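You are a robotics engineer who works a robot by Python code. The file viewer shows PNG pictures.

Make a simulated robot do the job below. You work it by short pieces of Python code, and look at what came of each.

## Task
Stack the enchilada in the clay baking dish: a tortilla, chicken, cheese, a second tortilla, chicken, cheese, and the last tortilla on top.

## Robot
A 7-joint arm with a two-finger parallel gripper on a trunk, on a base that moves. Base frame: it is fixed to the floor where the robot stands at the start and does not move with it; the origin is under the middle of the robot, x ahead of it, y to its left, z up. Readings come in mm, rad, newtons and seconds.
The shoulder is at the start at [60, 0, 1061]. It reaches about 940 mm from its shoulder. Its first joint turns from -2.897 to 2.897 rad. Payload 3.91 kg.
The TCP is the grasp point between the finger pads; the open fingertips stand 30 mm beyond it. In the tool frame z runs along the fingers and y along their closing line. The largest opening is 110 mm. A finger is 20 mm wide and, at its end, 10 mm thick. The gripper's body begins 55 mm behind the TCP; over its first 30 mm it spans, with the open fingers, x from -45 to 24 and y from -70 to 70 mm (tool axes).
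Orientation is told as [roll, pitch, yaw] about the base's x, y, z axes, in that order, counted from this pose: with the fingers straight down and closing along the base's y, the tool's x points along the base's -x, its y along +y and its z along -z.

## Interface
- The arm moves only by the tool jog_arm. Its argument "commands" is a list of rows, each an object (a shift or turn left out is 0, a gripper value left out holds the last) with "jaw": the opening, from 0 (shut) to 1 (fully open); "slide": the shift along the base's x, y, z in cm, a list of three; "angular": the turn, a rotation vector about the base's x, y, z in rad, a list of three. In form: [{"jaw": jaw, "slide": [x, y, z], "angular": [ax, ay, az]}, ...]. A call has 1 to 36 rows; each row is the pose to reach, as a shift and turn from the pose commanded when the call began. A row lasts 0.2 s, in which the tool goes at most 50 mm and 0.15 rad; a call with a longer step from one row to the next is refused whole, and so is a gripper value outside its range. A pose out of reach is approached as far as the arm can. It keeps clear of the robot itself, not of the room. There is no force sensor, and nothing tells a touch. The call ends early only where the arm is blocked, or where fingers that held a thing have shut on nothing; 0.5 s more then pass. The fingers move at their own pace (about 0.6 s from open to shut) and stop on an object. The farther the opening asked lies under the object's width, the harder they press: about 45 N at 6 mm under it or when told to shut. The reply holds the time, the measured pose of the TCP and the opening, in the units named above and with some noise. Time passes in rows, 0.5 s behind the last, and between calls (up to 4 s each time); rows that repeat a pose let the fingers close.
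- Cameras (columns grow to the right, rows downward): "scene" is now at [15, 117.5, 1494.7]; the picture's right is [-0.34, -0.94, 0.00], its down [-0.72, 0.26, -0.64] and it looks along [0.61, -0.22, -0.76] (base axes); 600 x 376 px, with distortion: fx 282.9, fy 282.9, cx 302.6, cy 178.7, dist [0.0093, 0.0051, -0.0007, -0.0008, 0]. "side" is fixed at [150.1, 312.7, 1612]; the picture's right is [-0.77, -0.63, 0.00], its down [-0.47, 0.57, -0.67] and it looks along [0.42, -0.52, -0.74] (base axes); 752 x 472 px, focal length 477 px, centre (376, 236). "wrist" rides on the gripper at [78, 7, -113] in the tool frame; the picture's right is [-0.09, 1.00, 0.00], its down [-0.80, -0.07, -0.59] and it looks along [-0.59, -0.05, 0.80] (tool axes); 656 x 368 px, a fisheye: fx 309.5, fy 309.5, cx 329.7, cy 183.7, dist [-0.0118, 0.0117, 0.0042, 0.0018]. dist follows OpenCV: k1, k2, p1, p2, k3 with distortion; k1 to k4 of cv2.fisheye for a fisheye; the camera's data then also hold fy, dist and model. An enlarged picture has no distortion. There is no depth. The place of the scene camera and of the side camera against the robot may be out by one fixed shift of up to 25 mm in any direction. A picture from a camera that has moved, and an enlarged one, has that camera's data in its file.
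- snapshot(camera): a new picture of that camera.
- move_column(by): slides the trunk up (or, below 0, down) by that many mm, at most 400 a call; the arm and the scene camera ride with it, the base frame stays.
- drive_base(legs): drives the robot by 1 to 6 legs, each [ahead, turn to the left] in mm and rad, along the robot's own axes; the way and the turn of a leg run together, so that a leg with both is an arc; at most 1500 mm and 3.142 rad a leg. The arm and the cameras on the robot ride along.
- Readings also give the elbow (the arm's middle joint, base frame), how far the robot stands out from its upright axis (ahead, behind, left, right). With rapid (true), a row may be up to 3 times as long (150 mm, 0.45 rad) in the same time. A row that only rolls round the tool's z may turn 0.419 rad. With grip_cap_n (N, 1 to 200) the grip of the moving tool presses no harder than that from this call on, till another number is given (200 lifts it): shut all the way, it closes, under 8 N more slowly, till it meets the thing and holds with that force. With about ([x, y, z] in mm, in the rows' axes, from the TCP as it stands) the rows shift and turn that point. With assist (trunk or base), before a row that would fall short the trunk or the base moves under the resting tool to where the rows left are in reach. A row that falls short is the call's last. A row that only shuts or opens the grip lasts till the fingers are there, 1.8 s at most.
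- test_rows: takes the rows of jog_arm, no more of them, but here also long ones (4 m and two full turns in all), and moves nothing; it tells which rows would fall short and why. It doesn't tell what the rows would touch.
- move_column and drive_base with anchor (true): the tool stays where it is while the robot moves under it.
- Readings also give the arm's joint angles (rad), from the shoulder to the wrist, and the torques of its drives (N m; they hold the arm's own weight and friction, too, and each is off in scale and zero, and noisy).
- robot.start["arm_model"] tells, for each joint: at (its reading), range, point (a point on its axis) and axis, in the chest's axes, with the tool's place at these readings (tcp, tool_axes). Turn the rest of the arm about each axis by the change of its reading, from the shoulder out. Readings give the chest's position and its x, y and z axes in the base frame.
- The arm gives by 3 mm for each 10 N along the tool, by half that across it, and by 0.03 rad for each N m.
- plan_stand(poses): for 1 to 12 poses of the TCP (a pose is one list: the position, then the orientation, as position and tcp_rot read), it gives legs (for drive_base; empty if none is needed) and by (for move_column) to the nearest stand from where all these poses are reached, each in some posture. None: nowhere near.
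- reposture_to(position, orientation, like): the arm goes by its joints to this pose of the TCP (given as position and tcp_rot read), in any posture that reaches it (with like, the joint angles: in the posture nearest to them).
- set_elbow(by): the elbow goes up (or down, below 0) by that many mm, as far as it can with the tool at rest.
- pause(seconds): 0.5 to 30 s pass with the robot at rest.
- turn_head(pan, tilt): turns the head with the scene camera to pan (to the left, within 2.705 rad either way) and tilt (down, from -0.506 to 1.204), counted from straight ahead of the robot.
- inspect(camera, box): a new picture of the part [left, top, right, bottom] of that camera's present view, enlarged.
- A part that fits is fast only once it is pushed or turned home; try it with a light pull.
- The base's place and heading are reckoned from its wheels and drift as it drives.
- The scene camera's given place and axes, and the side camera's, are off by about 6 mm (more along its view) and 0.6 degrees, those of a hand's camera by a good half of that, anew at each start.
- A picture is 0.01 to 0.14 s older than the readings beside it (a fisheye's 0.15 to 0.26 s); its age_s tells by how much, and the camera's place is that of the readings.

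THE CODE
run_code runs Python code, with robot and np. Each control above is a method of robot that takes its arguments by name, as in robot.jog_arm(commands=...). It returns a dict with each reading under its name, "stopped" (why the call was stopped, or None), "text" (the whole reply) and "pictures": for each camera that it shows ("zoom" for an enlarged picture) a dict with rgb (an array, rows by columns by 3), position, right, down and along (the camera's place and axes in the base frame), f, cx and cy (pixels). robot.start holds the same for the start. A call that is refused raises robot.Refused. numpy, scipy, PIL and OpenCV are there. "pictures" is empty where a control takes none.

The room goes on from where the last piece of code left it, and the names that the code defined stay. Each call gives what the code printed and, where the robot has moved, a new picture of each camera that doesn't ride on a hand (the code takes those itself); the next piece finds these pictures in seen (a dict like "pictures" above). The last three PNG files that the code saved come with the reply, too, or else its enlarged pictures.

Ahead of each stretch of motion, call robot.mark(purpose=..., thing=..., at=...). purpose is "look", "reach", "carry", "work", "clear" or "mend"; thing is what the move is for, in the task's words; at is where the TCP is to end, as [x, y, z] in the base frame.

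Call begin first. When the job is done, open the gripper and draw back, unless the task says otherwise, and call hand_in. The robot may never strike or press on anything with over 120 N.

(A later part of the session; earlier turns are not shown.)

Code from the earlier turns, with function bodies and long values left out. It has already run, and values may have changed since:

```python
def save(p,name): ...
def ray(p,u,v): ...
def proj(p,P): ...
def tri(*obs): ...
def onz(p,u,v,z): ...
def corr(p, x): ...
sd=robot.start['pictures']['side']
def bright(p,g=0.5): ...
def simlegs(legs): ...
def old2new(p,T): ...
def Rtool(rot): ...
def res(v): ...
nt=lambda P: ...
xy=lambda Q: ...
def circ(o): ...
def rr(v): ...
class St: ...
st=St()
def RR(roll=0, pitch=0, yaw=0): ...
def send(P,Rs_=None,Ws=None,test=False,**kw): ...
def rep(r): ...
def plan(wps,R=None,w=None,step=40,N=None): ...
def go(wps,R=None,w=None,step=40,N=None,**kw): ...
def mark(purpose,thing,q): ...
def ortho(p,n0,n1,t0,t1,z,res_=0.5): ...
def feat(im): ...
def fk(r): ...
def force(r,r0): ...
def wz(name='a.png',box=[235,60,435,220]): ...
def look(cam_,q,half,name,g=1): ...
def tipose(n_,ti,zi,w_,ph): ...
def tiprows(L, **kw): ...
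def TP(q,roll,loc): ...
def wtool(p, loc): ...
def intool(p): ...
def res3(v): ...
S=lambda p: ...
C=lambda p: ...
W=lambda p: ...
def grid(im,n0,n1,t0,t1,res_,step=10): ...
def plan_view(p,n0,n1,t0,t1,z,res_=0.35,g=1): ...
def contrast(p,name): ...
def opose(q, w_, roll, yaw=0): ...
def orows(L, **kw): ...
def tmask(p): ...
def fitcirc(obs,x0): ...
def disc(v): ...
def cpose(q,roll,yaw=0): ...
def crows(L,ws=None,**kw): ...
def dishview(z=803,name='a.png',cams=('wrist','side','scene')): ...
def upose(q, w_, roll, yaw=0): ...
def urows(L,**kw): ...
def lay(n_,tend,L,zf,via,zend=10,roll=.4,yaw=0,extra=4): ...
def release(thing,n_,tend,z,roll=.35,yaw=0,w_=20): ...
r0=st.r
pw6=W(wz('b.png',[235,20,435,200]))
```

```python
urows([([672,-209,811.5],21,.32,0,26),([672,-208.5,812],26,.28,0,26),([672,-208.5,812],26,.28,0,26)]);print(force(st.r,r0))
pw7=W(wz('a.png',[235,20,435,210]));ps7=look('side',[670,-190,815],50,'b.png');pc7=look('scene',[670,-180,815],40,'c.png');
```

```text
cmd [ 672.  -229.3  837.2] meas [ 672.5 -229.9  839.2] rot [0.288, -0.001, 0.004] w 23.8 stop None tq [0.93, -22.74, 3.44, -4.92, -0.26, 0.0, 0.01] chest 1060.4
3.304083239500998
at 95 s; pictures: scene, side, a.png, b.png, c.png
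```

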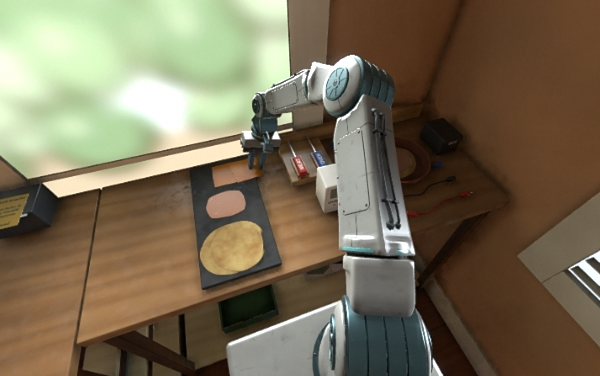

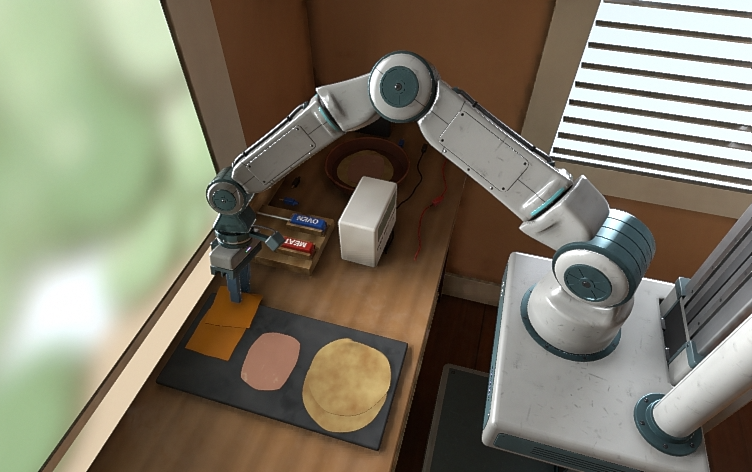

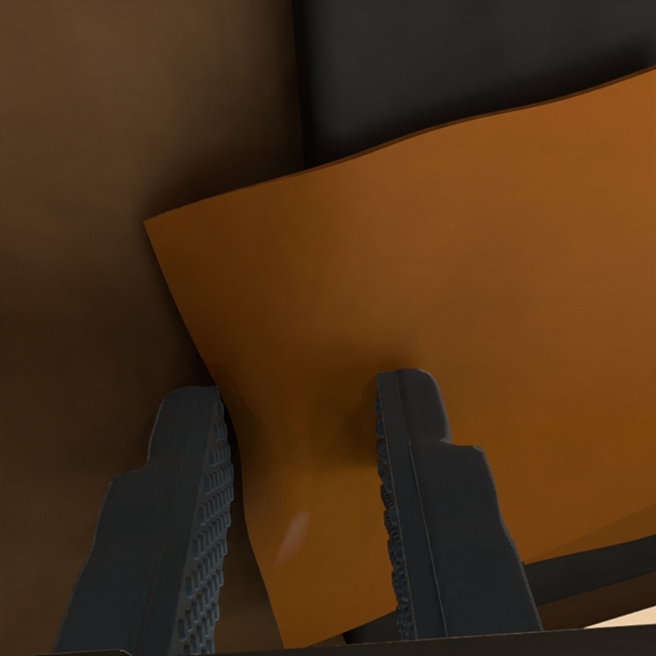

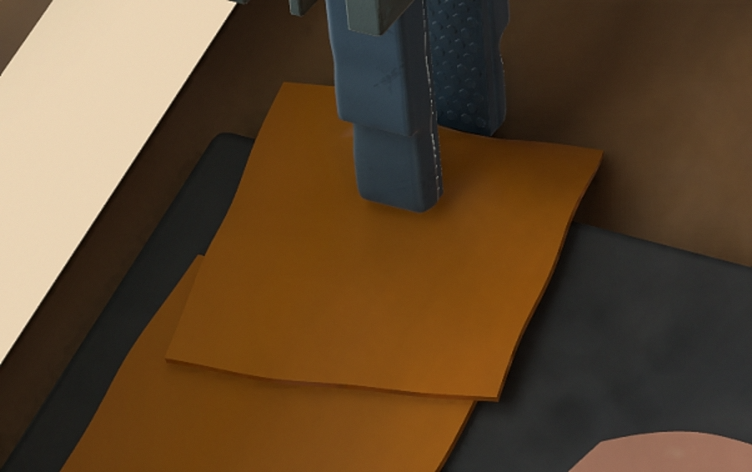

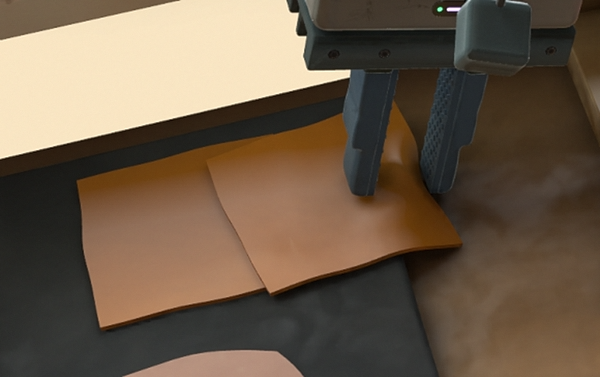

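```python
for nm,ob in [('near',[(pw7,144,221),(ps7,603,151),(pc7,462,242)]),('far',[(pw7,284,650),(ps7,282,82)]),('in near',[(ps7,498,398),(pc7,270,292)]),('in far',[(ps7,166,358),(pc7,207,159)]),('low tip',[(pw7,217,386),(ps7,490,137),(pc7,431,194)]),('up tip',[(pw7,377,374),(pc7,375,194)])]:
    X,e=tri(*ob);print(nm,nt(X),e)
for z in (800,803,806,809,812):
    print(z,'wrist',[nt(onz(pw7,a_,b_,z))[:2] for a_,b_ in[(200,355),(230,420),(242,480),(250,550)]],'side',[nt(onz(ps7,a_,b_,z))[:2] for a_,b_ in[(540,143),(490,138),(450,130)]],'scene',[nt(onz(pc7,a_,b_,z))[:2] for a_,b_ in[(440,208),(421,175),(416,145)]])
```

```text
near [ 634.3 -240.3  798.1] [1.0, 1.1, 0.4]
far [ 719.9 -229.5  812.4] [1.0, 1.0]
in near [ 618.4 -155.3  815.5] [0.1, 0.1]
in far [ 704.3 -143.1  814.8] [0.3, 0.3]
low tip [ 663.  -233.6  802.5] [1.1, 0.8, 0.5]
up tip [ 661.7 -208.2  813.8] [1.5, 1.5]
800 wrist [array([ 658.9, -235.2]), array([ 672.6, -231.6]), array([ 686. , -231.1]), array([ 702.9, -231.7])] side [array([ 649.7, -237.3]), array([ 663.4, -235. ]), array([ 674.9, -234.4])] scene [array([ 655.1, -235.3]), array([ 677.5, -232. ]), array([ 696.5, -234.1])]
803 wrist [array([ 657.6, -235.5]), array([ 671.1, -232.1]), array([ 684.1, -231.6]), array([ 700.7, -232.2])] side [array([ 648.3, -235.5]), array([ 661.9, -233.3]), array([ 673.4, -232.7])] scene [array([ 652.4, -235. ]), array([ 674.6, -231.7]), array([ 693.5, -233.8])]
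806 wrist [array([ 656.4, -235.9]), array([ 669.6, -232.6]), array([ 682.3, -232.1]), array([ 698.6, -232.6])] side [array([ 646.8, -233.8]), array([ 660.3, -231.5]), array([ 671.8, -230.9])] scene [array([ 649.6, -234.7]), array([ 671.8, -231.4]), array([ 690.6, -233.6])]
809 wrist [array([ 655.1, -236.3]), array([ 668., -233.]), array([ 680.5, -232.5]), array([ 696.4, -233.1])] side [array([ 645.3, -232. ]), array([ 658.8, -229.8]), array([ 670.2, -229.2])] scene [array([ 646.9, -234.4]), array([ 668.9, -231.1]), array([ 687.7, -233.3])]
812 wrist [array([ 653.9, -236.7]), array([ 666.5, -233.5]), array([ 678.7, -233. ]), array([ 694.3, -233.5])] side [array([ 643.9, -230.3]), array([ 657.3, -228.1]), array([ 668.7, -227.5])] scene [array([ 644.1, -234.1]), array([ 666.1, -230.9]), array([ 684.7, -233. ])]
at 95 s; pictures: none, as the robot has not moved
```

```python
mark('mend','cheese',upose([672,-210,811],17,.3))
urows([([672,-206,810.5],26,.2,0,28),([672,-201,810],28,.12,0,28),([672,-196,810],28,.08,0,28),([672,-196,816],28,.08,0,28),([672,-203,817],24,.15,0,17),([672,-209,816],17,.25,0,17)])
send([st.p],None,[17])
pw7=W(wz('a.png',[235,20,435,210]));ps7=look('side',[670,-190,815],50,'b.png');pc7=look('scene',[670,-180,815],40,'c.png');
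```

```text
cmd [ 672.  -224.7  843. ] meas [ 672.8 -225.4  843.9] rot [0.256, 0.0, -0.001] w 19.2 stop None tq [-0.32, -23.84, 5.18, -5.45, 0.29, 0.02, -0.05] chest 1060.4
cmd [ 672.  -224.7  843. ] meas [ 673.  -225.2  843.8] rot [0.256, 0.0, -0.001] w 16.1 stop None tq [-0.11, -23.6, 5.05, -5.84, 0.23, 0.02, -0.02] chest 1060.4
at 97 s; pictures: scene, side, a.png, b.png, c.png
```

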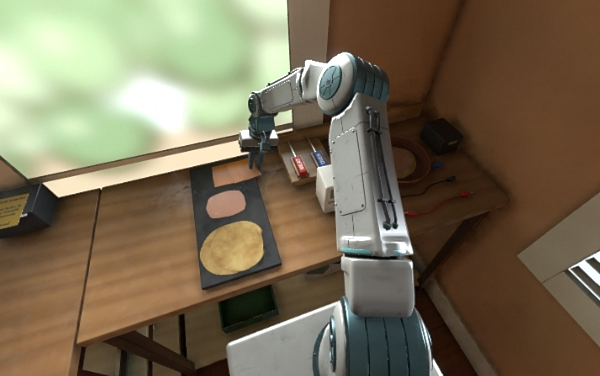

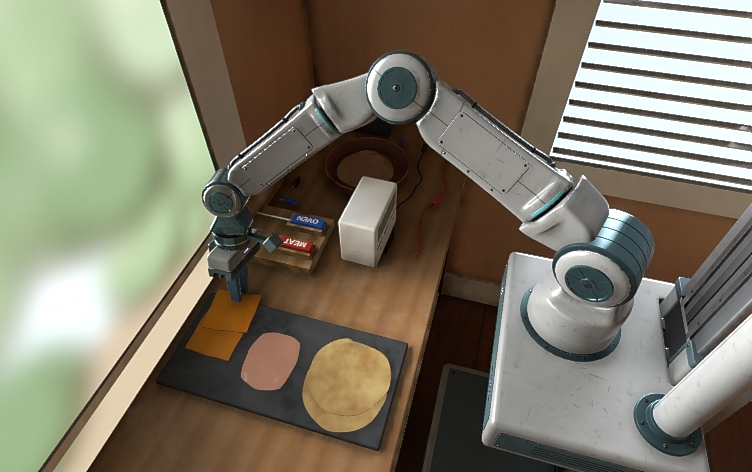

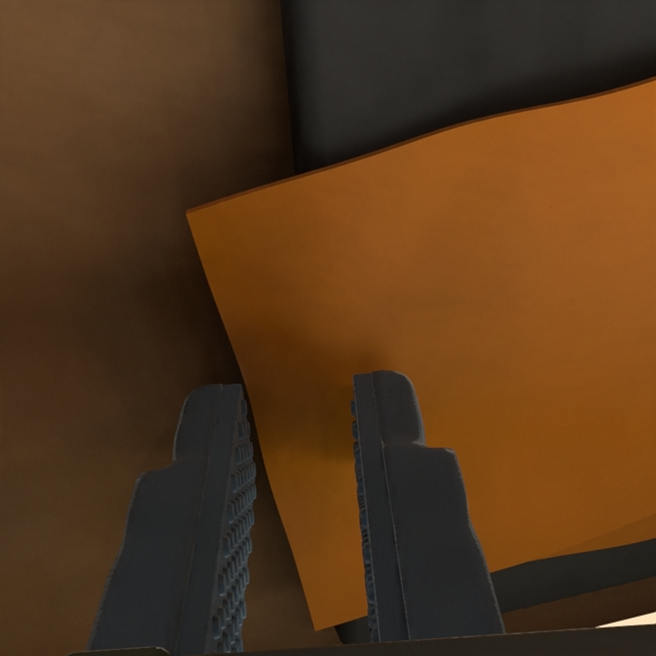

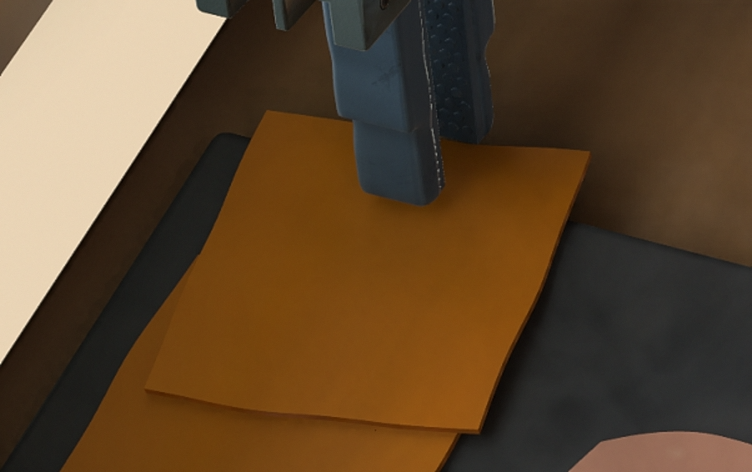

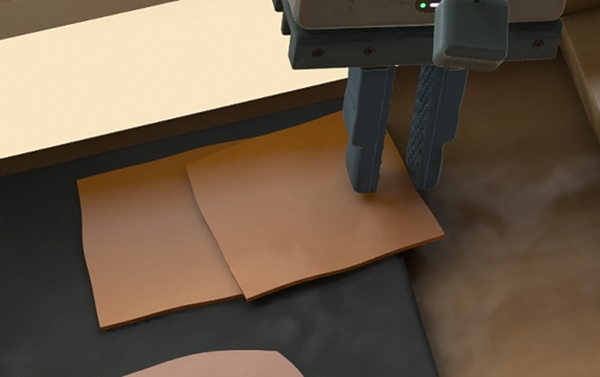

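```python
for nm,ob in [('near',[(pw7,187,212),(ps7,590,152),(pc7,445,235)]),('far',[(pw7,315,630),(ps7,266,111)]),('in near',[(ps7,479,430),(pc7,247,298)]),('in far',[(ps7,145,389),(pc7,186,164)]),('low tip',[(pw7,241,384),(ps7,478,146),(pc7,415,191)]),('up tip',[(pw7,355,375),(pc7,376,191)])]:
    X,e=tri(*ob);print(nm,nt(X),e)
for z in (806,809,812):
    print(z,'wrist',[nt(onz(pw7,a_,b_,z))[:2] for a_,b_ in[(236,350),(256,425),(273,490)]],'side',[nt(onz(ps7,a_,b_,z))[:2] for a_,b_ in[(500,146),(445,141)]],'scene',[nt(onz(pc7,a_,b_,z))[:2] for a_,b_ in[(420,196),(397,152)]])
```

```text
near [ 631.4 -232.6  809.1] [0.8, 0.4, 0.5]
far [ 719.  -219.6  812.2] [0.4, 0.4]
in near [ 618.8 -145.7  815.3] [0.0, 0.0]
in far [ 705.1 -133.8  814.3] [0.2, 0.2]
low tip [ 661.9 -227.1  807.7] [0.7, 0.6, 0.6]
up tip [ 660.7 -209.2  815.7] [0.9, 0.9]
806 wrist [array([ 657. , -227.1]), array([ 672.1, -225.4]), array([ 686.8, -223.8])] side [array([ 656.6, -229.9]), array([ 671.4, -227.3])] scene [array([ 659.6, -228.1]), array([ 689.2, -224.5])]
809 wrist [array([ 655.7, -227.5]), array([ 670.6, -225.8]), array([ 685. , -224.3])] side [array([ 655.1, -228.2]), array([ 669.9, -225.6])] scene [array([ 656.8, -227.8]), array([ 686.3, -224.2])]
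812 wrist [array([ 654.5, -227.9]), array([ 669. , -226.3]), array([ 683.1, -224.7])] side [array([ 653.6, -226.5]), array([ 668.3, -223.9])] scene [array([ 654. , -227.6]), array([ 683.4, -224. ])]
at 97 s; pictures: none, as the robot has not moved
```

```python
mark('reach','cheese',opose([680,-214,811],2,.62,.12))
orows([([675,-229,810],16,.37,.05,17),([679,-229,806.5],16,.49,.1,17),([681,-227,804],16,.6,.12,17),([681,-220,803.5],16,.62,.12,17)])
print(force(st.r,r0));wz('a.png',[235,20,435,210])
p0=st.p.copy()
send([p0+[0,.3,.6],p0+[0,.6,1.4],p0+[0,.9,2.3],p0+[0,1.1,3.2],p0+[0,1.3,4]],None,[0]*5)
if st.r['gripper_width']>4:send([st.p],None,[0])
wz('b.png',[235,20,435,210]);pc7=look('scene',[670,-180,815],40,'c.png');
```

```text
cmd [ 682.3 -230.8  832.6] meas [ 683.3 -235.2  835.8] rot [0.62, 0.002, 0.118] w 16.1 stop None tq [-1.96, -22.94, 6.98, -3.1, 0.73, 0.04, -0.02] chest 1061.7
0.6886148567096834
cmd [ 682.3 -229.5  836.6] meas [ 681.3 -231.5  836.4] rot [0.63, 0.004, 0.118] w 2.9 stop None tq [-0.32, -23.86, 5.47, -4.1, 0.19, -0.03, 0.01] chest 1061.6
at 100 s; pictures: scene, side, a.png, b.png, c.png
```

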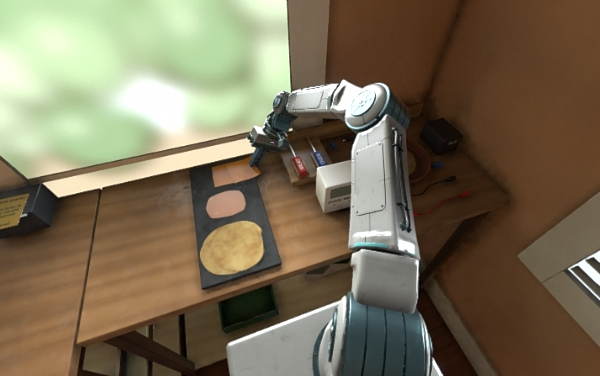

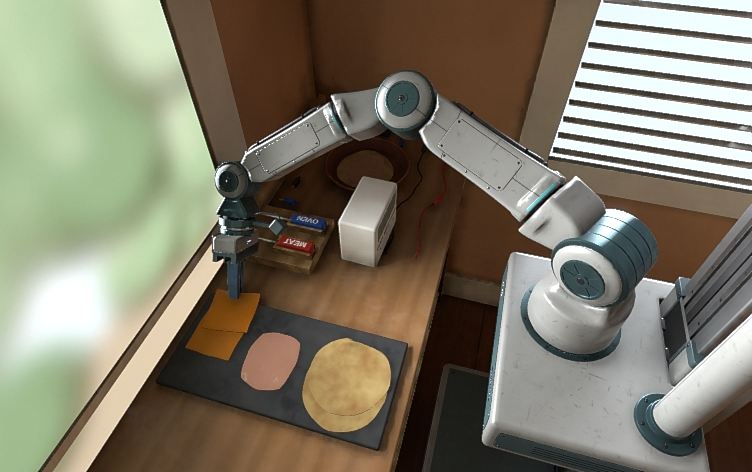

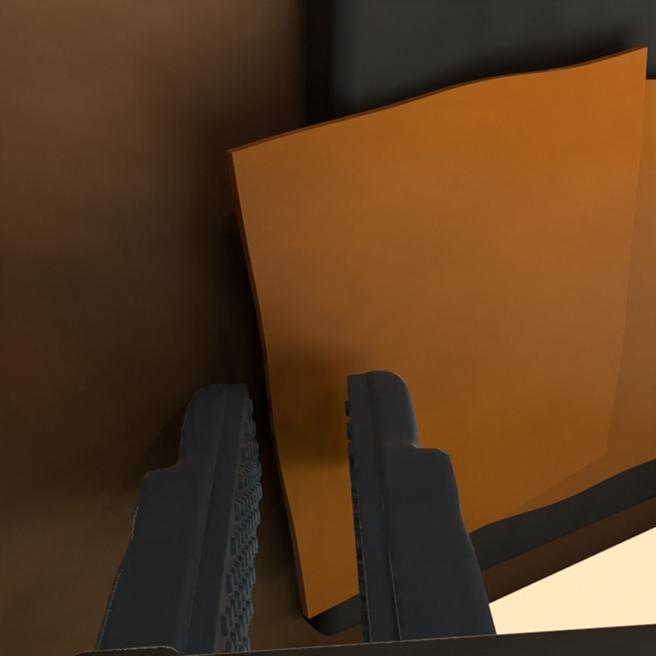

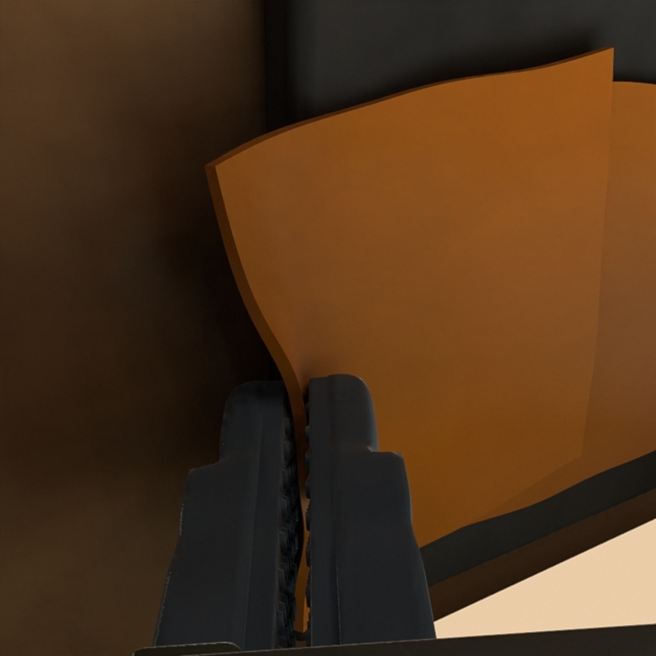

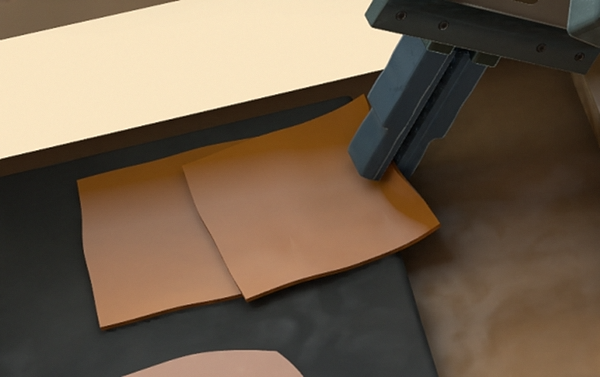

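```python
mark('carry','cheese',cpose([549,-698,824],.35))
go([cpose([674,-200,845],.5,.1),cpose([664,-190,890],.45,.05),cpose([650,-215,935],.4)],R=RR(.4,0,0),N=6)
save(robot.snapshot(camera='wrist')['pictures']['wrist'],'a.png');ps6=look('side',[640,-170,860],90,'b.png');pc6=look('scene',[640,-170,860],55,'c.png');
```

```text
cmd [ 650.  -226.7  962.6] meas [ 649.6 -227.4  962.9] rot [0.402, 0.005, 0.003] w 2.0 stop None tq [0.02, -21.96, 5.88, -6.41, 0.5, 0.12, -0.04] chest 1060.3
at 104 s; pictures: scene, side, a.png, b.png, c.png
```

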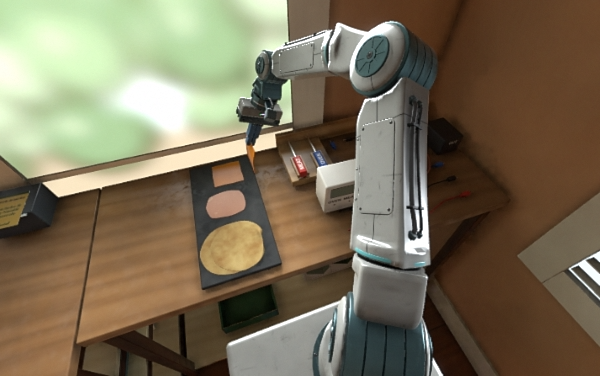

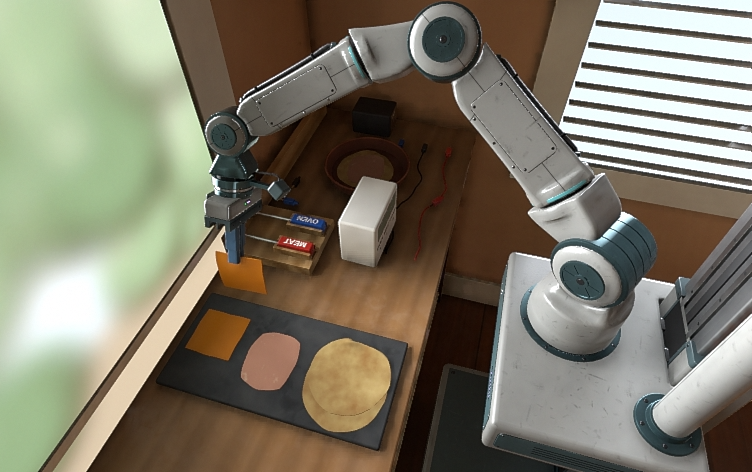

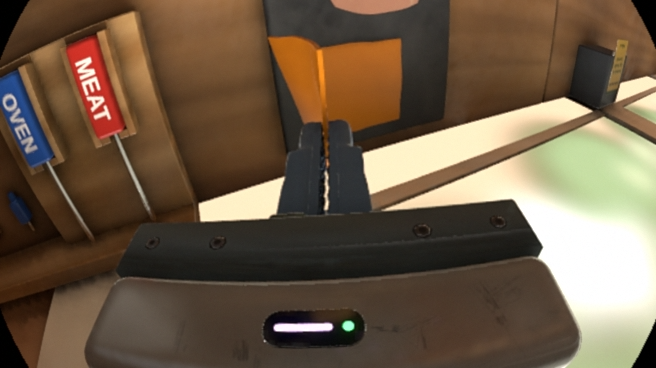

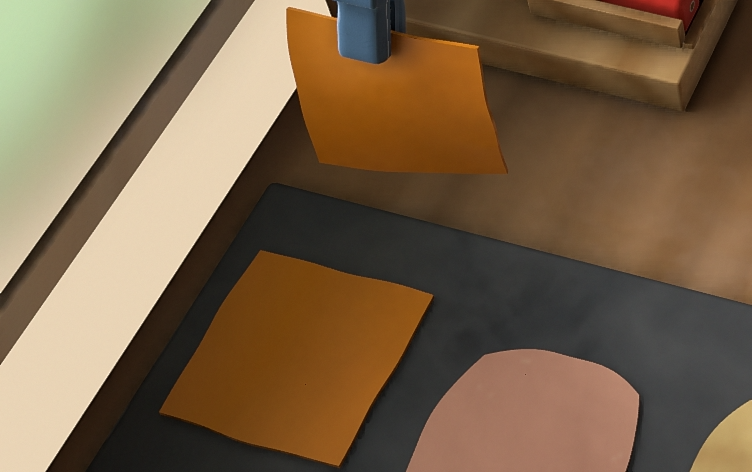

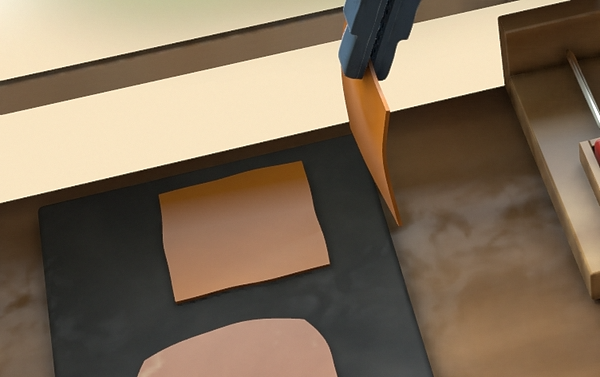

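```python
print(nt(tri((ps6,508,173),(pc6,400,227))[0]),nt(tri((ps6,479,47),(pc6,389,111))[0]))
def lay(n_,tend,L,zf,via,zend=10,roll=.4,yaw=0,prof=None):
    if prof is None:prof=[(1.25,1.22),(1.05,1.15),(.97,1.0),(.91,.82),(.82,.64),(.69,.46),(.53,.3),(.37,.16),(.23,.06)]
    wps=[cpose(q,roll) for q in via]+[cpose([n_,tend+dd*L,zf+h*L],roll,yaw) for h,dd in prof[:1]]
    Q=np.array([st.p]+wps);s_=np.r_[0,np.cumsum(np.linalg.norm(np.diff(Q,axis=0),axis=1))]
    N=int(np.ceil(s_[-1]/34));P,Rs_,_=plan(wps,RR(roll,0,yaw),N=N);P=list(P)
    for h,dd in prof[1:]:
        P.append(cpose([n_,tend+dd*L,zf+h*L],roll,yaw));Rs_.append(RR(roll,0,yaw))
    P.append(cpose([n_,tend,zf+zend],roll-.05,yaw));Rs_.append(RR(roll-.05,0,yaw))
    return send(P,Rs_)
lay(549,-696,77,812,[[625,-320,958],[595,-490,958],[560,-578,935]],zend=11)
dv=dishview(812);look('scene',[540,-670,830],50,'c.png',.6);save(bright(dv['wrist'],.6),'b.png')
```

```text
[ 598.5 -216.5  858.7] [ 599.2 -222.   943.7]
cmd [ 549.  -706.3  851.2] meas [ 548.6 -707.4  850.1] rot [0.354, -0.001, 0.003] w 2.2 stop None tq [0.45, -27.52, 4.56, -5.74, 0.3, 0.26, 0.03] chest 1060.1
at 112 s; pictures: scene, side, a.png, c.png, b.png
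```

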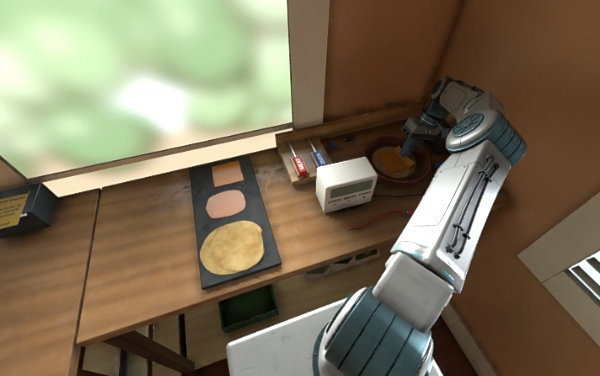

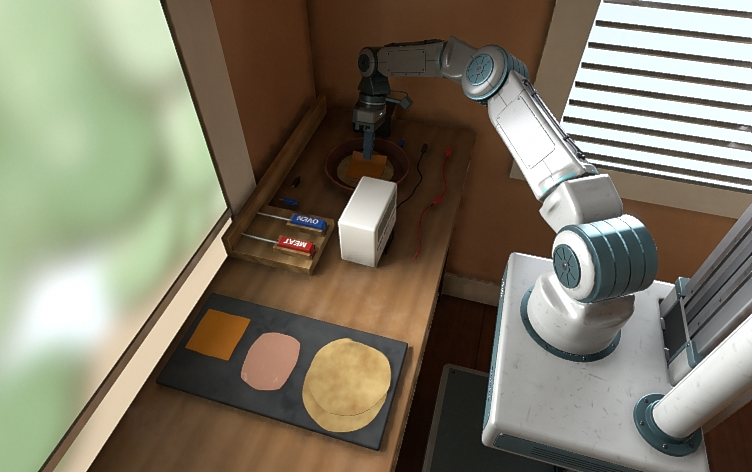

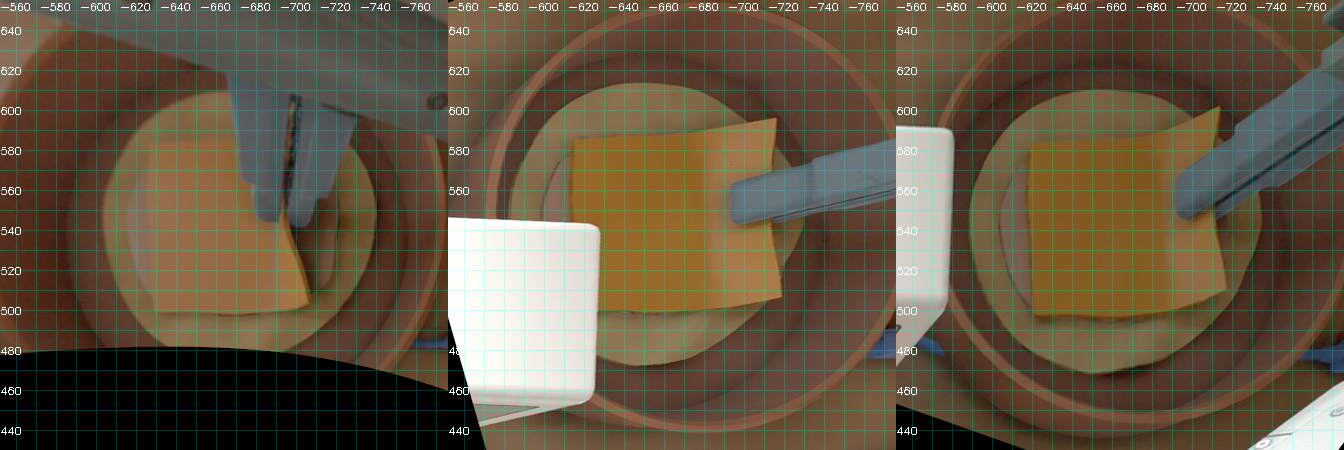

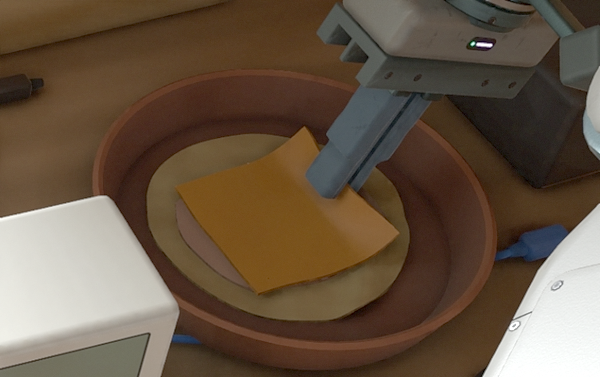

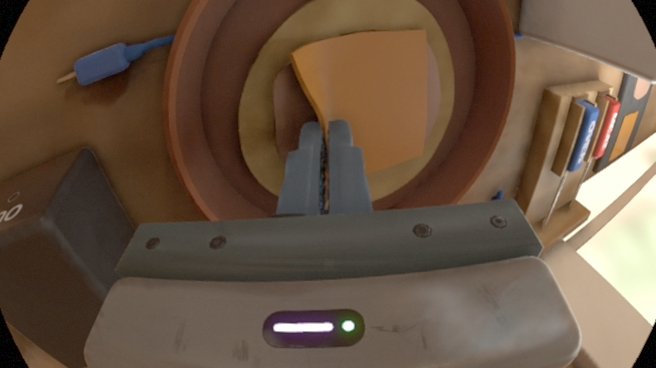

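```python
release('cheese',549,-696,823,w_=22)
dv=dishview(812)
ps9=look('side',[410,-125,815],85,'b.png');pc9=look('scene',[410,-125,815],58,'c.png')
save({'rgb':np.hstack([plan_view(p,325,495,-220,-10,814,.3) for p in (ps9,pc9)])},'b.png')
pp1=look('side',[405,-180,815],42,'c.png');pp2=look('scene',[405,-180,815],40,'c.png')
save({'rgb':np.hstack([pp1['rgb'][:377],pp2['rgb'][:377]])},'c.png')
```

```text
cmd [ 553.  -676.5  928.7] meas [ 554.5 -676.5  929.2] rot [0.152, -0.001, 0.002] w 22.3 stop None tq [0.02, -24.79, 4.72, -6.53, 0.25, 0.24, -0.06] chest 1060.2
at 114 s; pictures: scene, side, a.png, b.png, c.png
```

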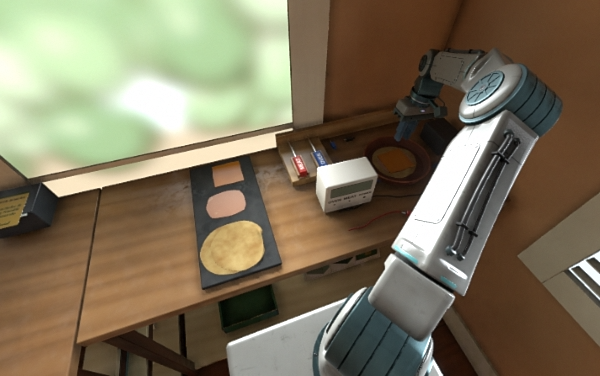

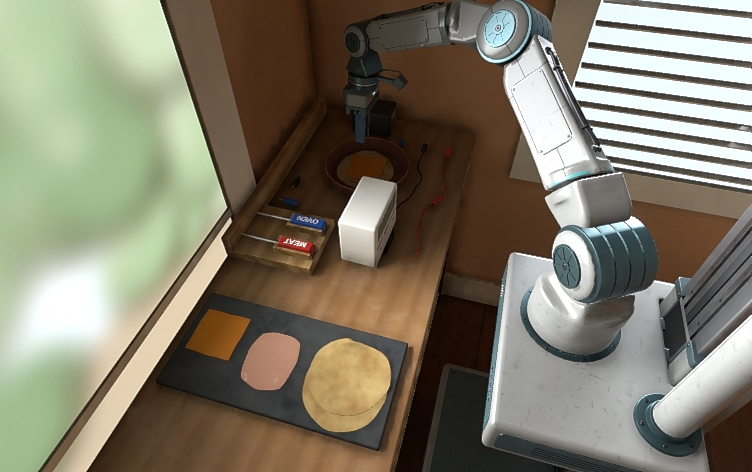

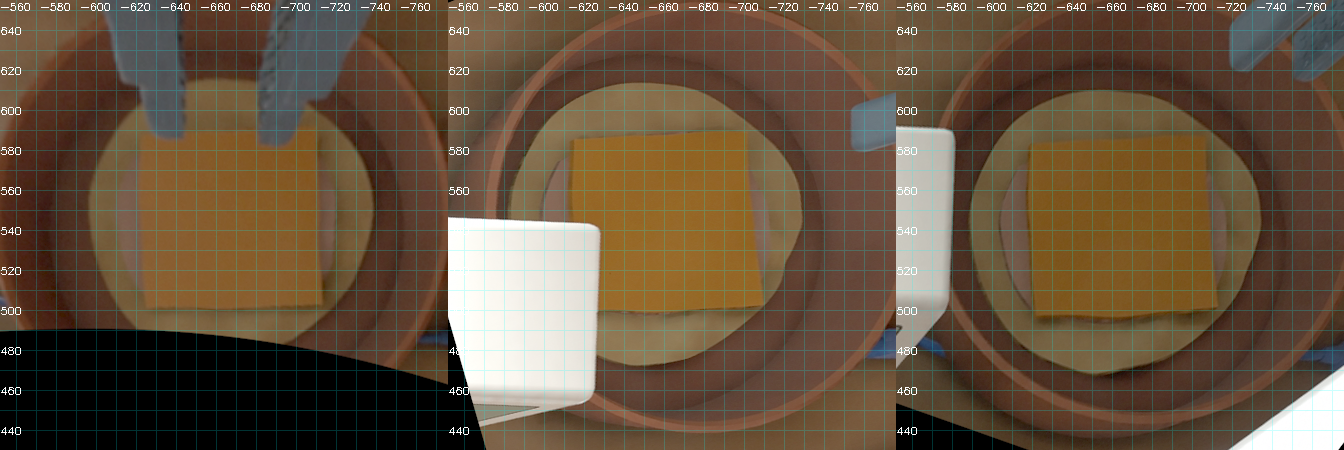

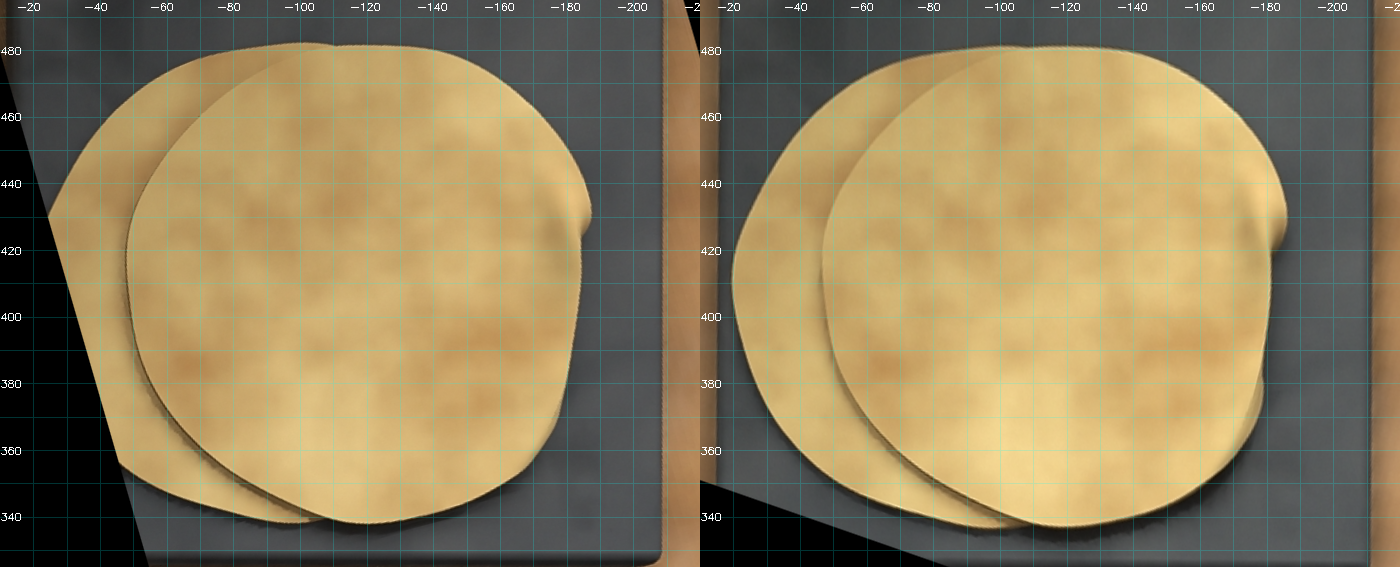

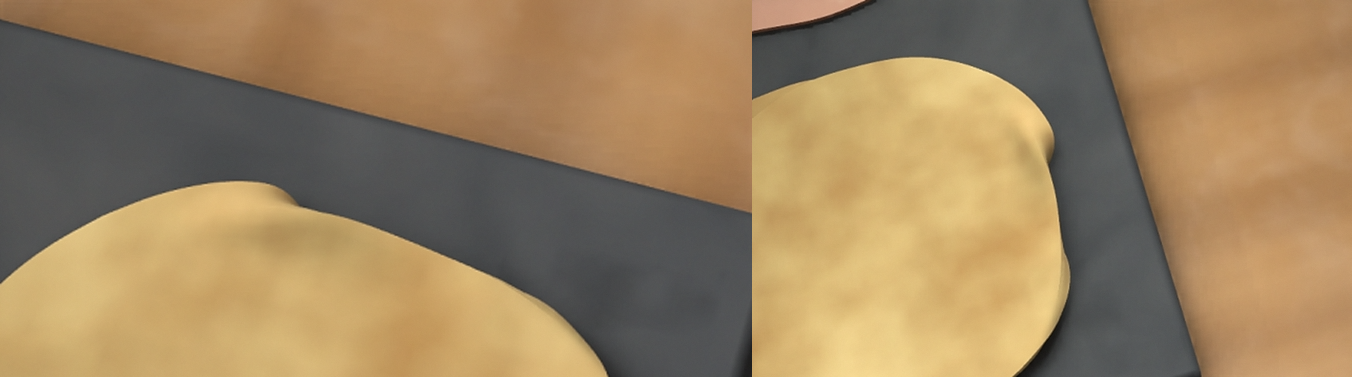

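```python
y2=.2
mark('reach','second tortilla',upose([436,-175,811],17,.02,y2))
go([[545,-560,985],[505,-370,990],[450,-215,905],upose([436,-174,826],17,.02,y2)],R=RR(.02,0,y2),w=18,step=42);r0=st.r
pw6=W(wz('b.png',[235,20,435,200]));look('scene',[420,-170,815],45,'c.png');
print(proj(pw6,xy([[436,-174,812],[436,-186,816]])))
```

```text
cmd [ 437.8 -182.9  855.8] meas [ 438.1 -183.5  855.5] rot [0.023, 0.001, 0.197] w 19.1 stop None tq [0.01, -15.84, 2.81, -3.59, -0.01, -0.01, 0.0] chest 1059.8
[[344.4 400.9]
 [282.3 404.5]]
at 118 s; pictures: scene, side, b.png, c.png
```

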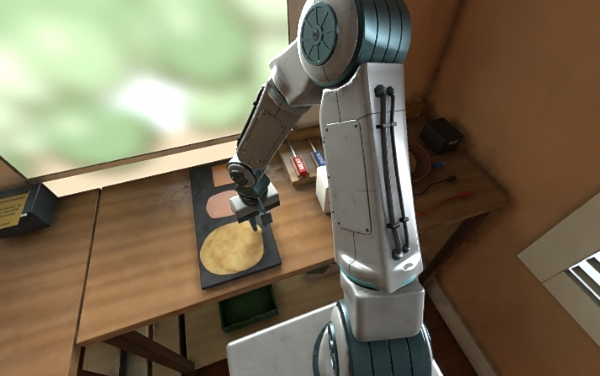

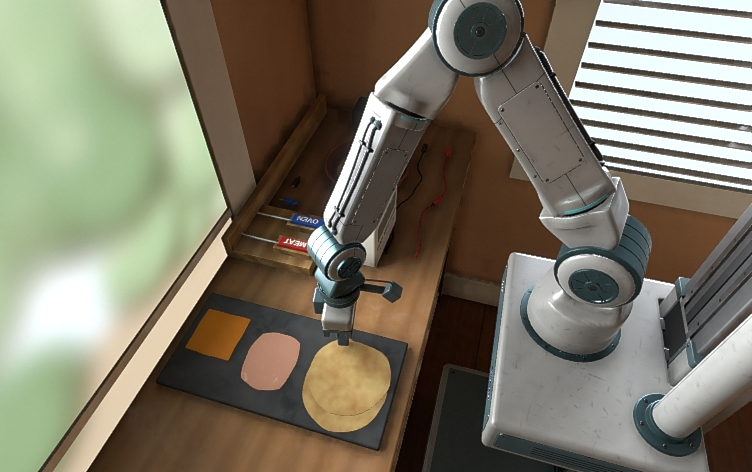

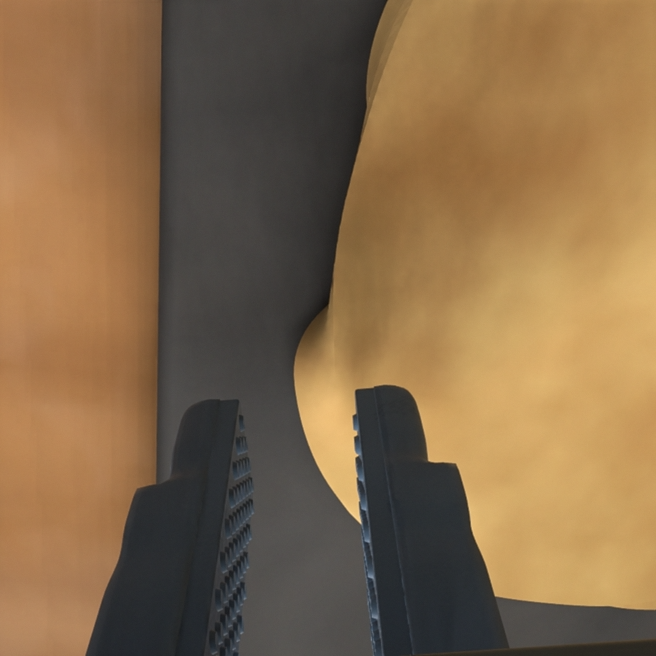

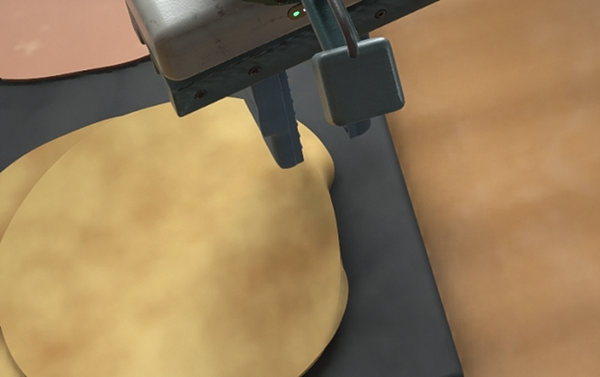

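```python
urows([([437,-173,817],18,.02,y2,18),([437,-173,810.5],18,.02,y2,18),([437,-175,810],18,.02,y2,18),([438,-187,810],18,.02,y2,18),([439,-199,810],18,.04,y2,18),([440,-207,810.3],18,.15,y2,18),([440,-209,811],18,.28,y2,18),([440,-209.5,811.5],18,.38,y2,18)]);print(force(st.r,r0))
pw7=W(wz('a.png',[235,20,435,210]));ps7=look('side',[420,-170,815],70,'b.png');pc7=look('scene',[420,-160,815],55,'c.png');
```

```text
cmd [ 443.9 -228.6  836. ] meas [ 444.4 -230.1  839. ] rot [0.382, 0.002, 0.202] w 19.2 stop None tq [0.72, -14.43, 4.39, -2.4, 0.08, 0.1, -0.07] chest 1061.2
0.7624865398204035
at 120 s; pictures: scene, side, a.png, b.png, c.png
```

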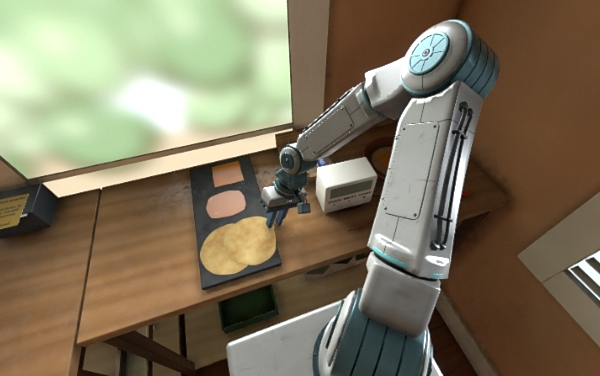

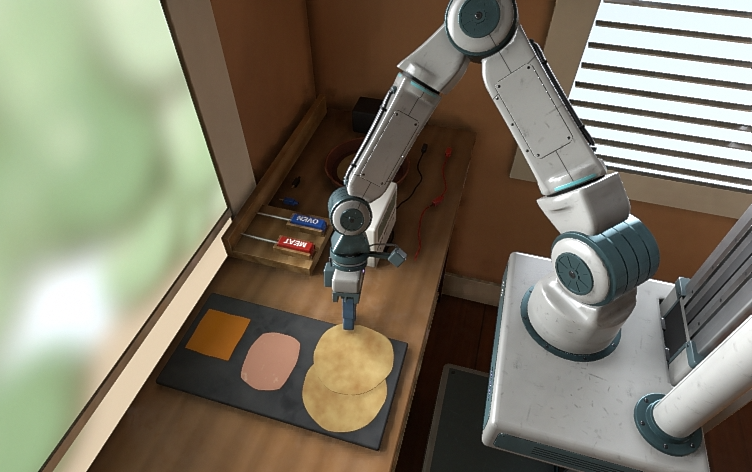

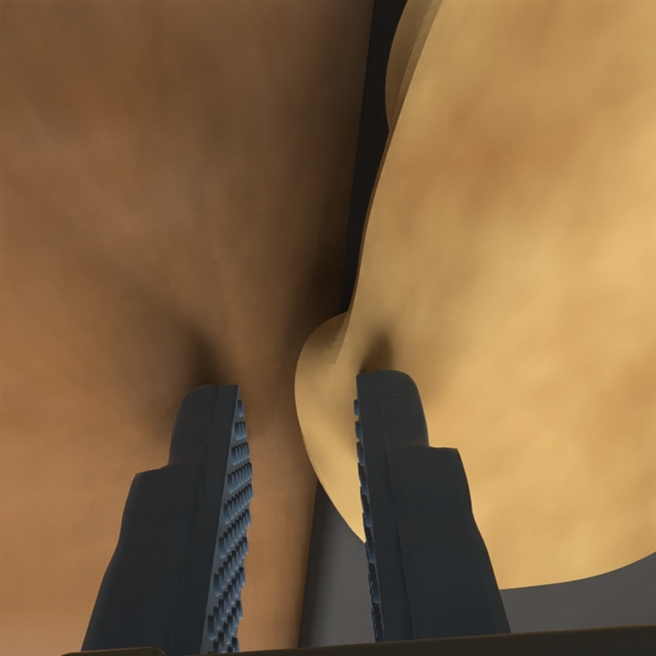

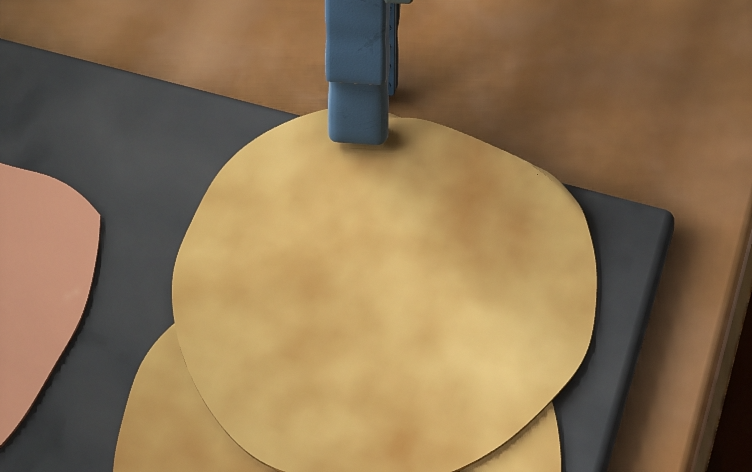

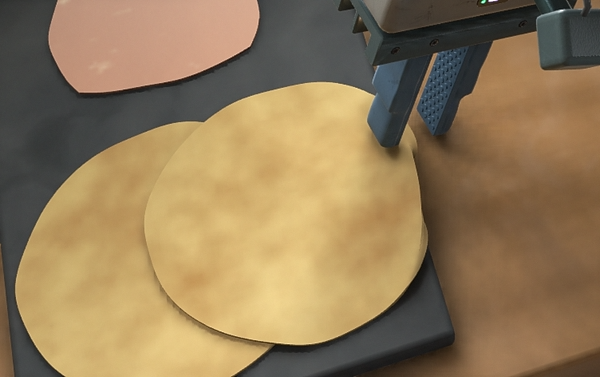

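```python
send([st.p+[0,-.5,.5]],None,[14])
urows([([440,-212,812],14,.47,y2,0),([440,-212.3,812],12,.55,y2,0),([440,-212.3,812.3],9,.62,y2,0),([440,-212.3,812.6],6,.62,y2,0),([440,-212.3,813],3,.62,y2,0)])
if st.r['gripper_width']>4.5:send([st.p],None,[0])
pw7=W(wz('a.png',[235,20,435,210]));ps7=look('side',[420,-150,815],80,'b.png');pc7=look('scene',[420,-150,815],58,'c.png');
save({'rgb':np.hstack([plan_view(p,325,495,-235,-60,814,.3) for p in (ps7,pc7)])},'b.png')
```

```text
cmd [ 443.9 -229.1  836.5] meas [ 445.5 -229.4  837.2] rot [0.39, 0.0, 0.204] w 13.8 stop None tq [-0.39, -14.73, 3.55, -1.89, -0.18, -0.04, 0.02] chest 1061.2
cmd [ 443.7 -230.6  836.5] meas [ 444.2 -232.8  838.3] rot [0.617, 0.001, 0.2] w 1.6 stop None tq [-0.42, -16.59, 7.28, -1.54, 0.57, 0.13, -0.07] chest 1061.1
at 122 s; pictures: scene, side, a.png, c.png, b.png
```

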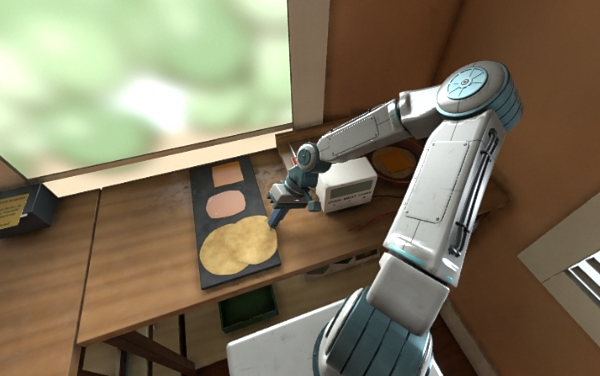

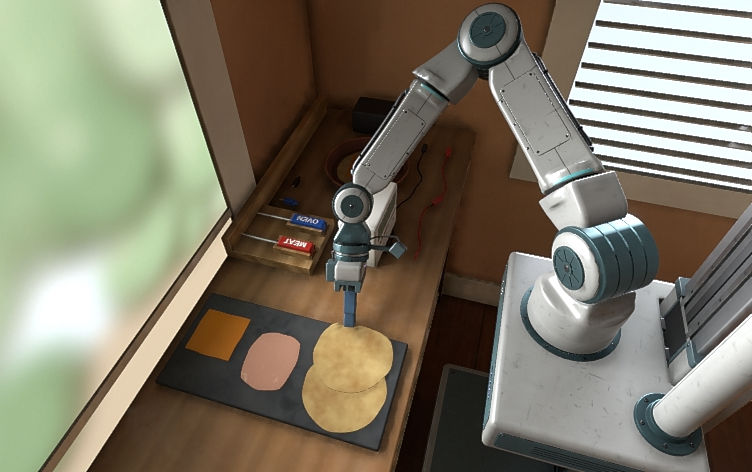

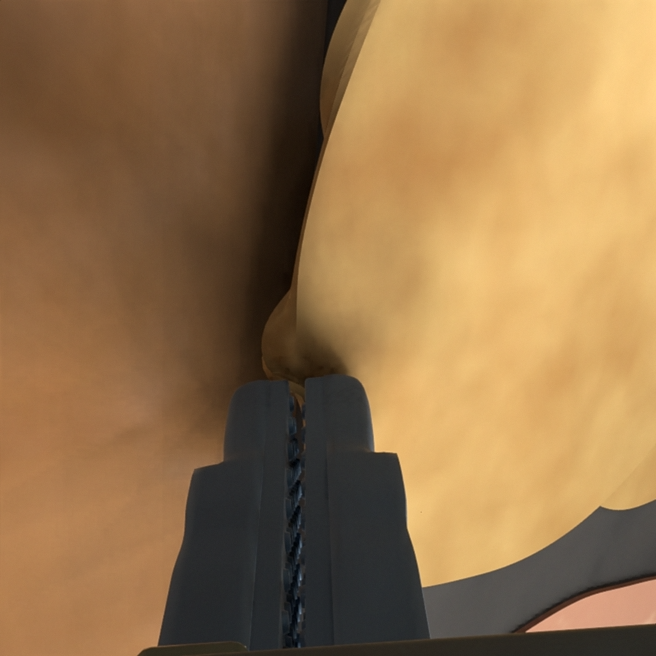

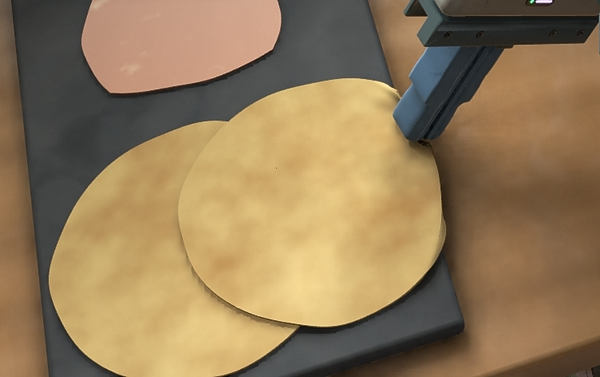

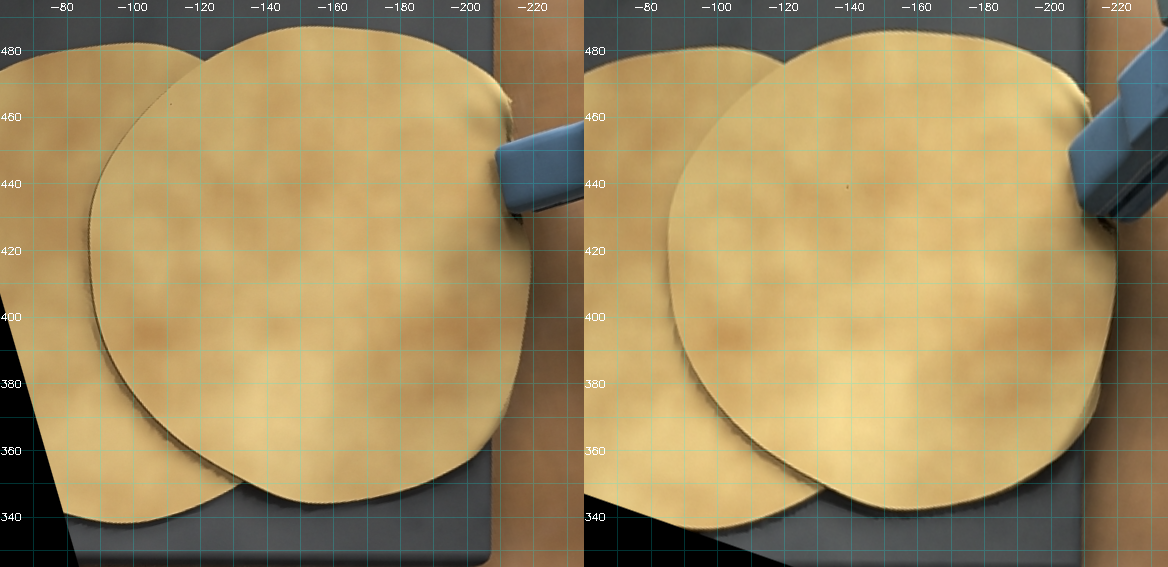

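```python
mark('carry','second tortilla',cpose([557,-726,826],.3))
go([cpose([439,-202,855],.5,.2),cpose([437,-175,925],.35,.15),cpose([450,-185,1000],.25,.1)],R=RR(.25,0,.1),N=8)
save(robot.snapshot(camera='wrist')['pictures']['wrist'],'a.png');ps6=look('side',[435,-185,950],90,'b.png');pc6=look('scene',[435,-185,950],55,'c.png');
```

```text
cmd [ 450.7 -192.4 1029.1] meas [ 452.4 -193.9 1029.6] rot [0.255, 0.006, 0.101] w 1.6 stop None tq [-0.52, -9.97, 4.03, -6.59, 0.3, -0.01, -0.06] chest 1060.9
at 127 s; pictures: scene, side, a.png, b.png, c.png
```

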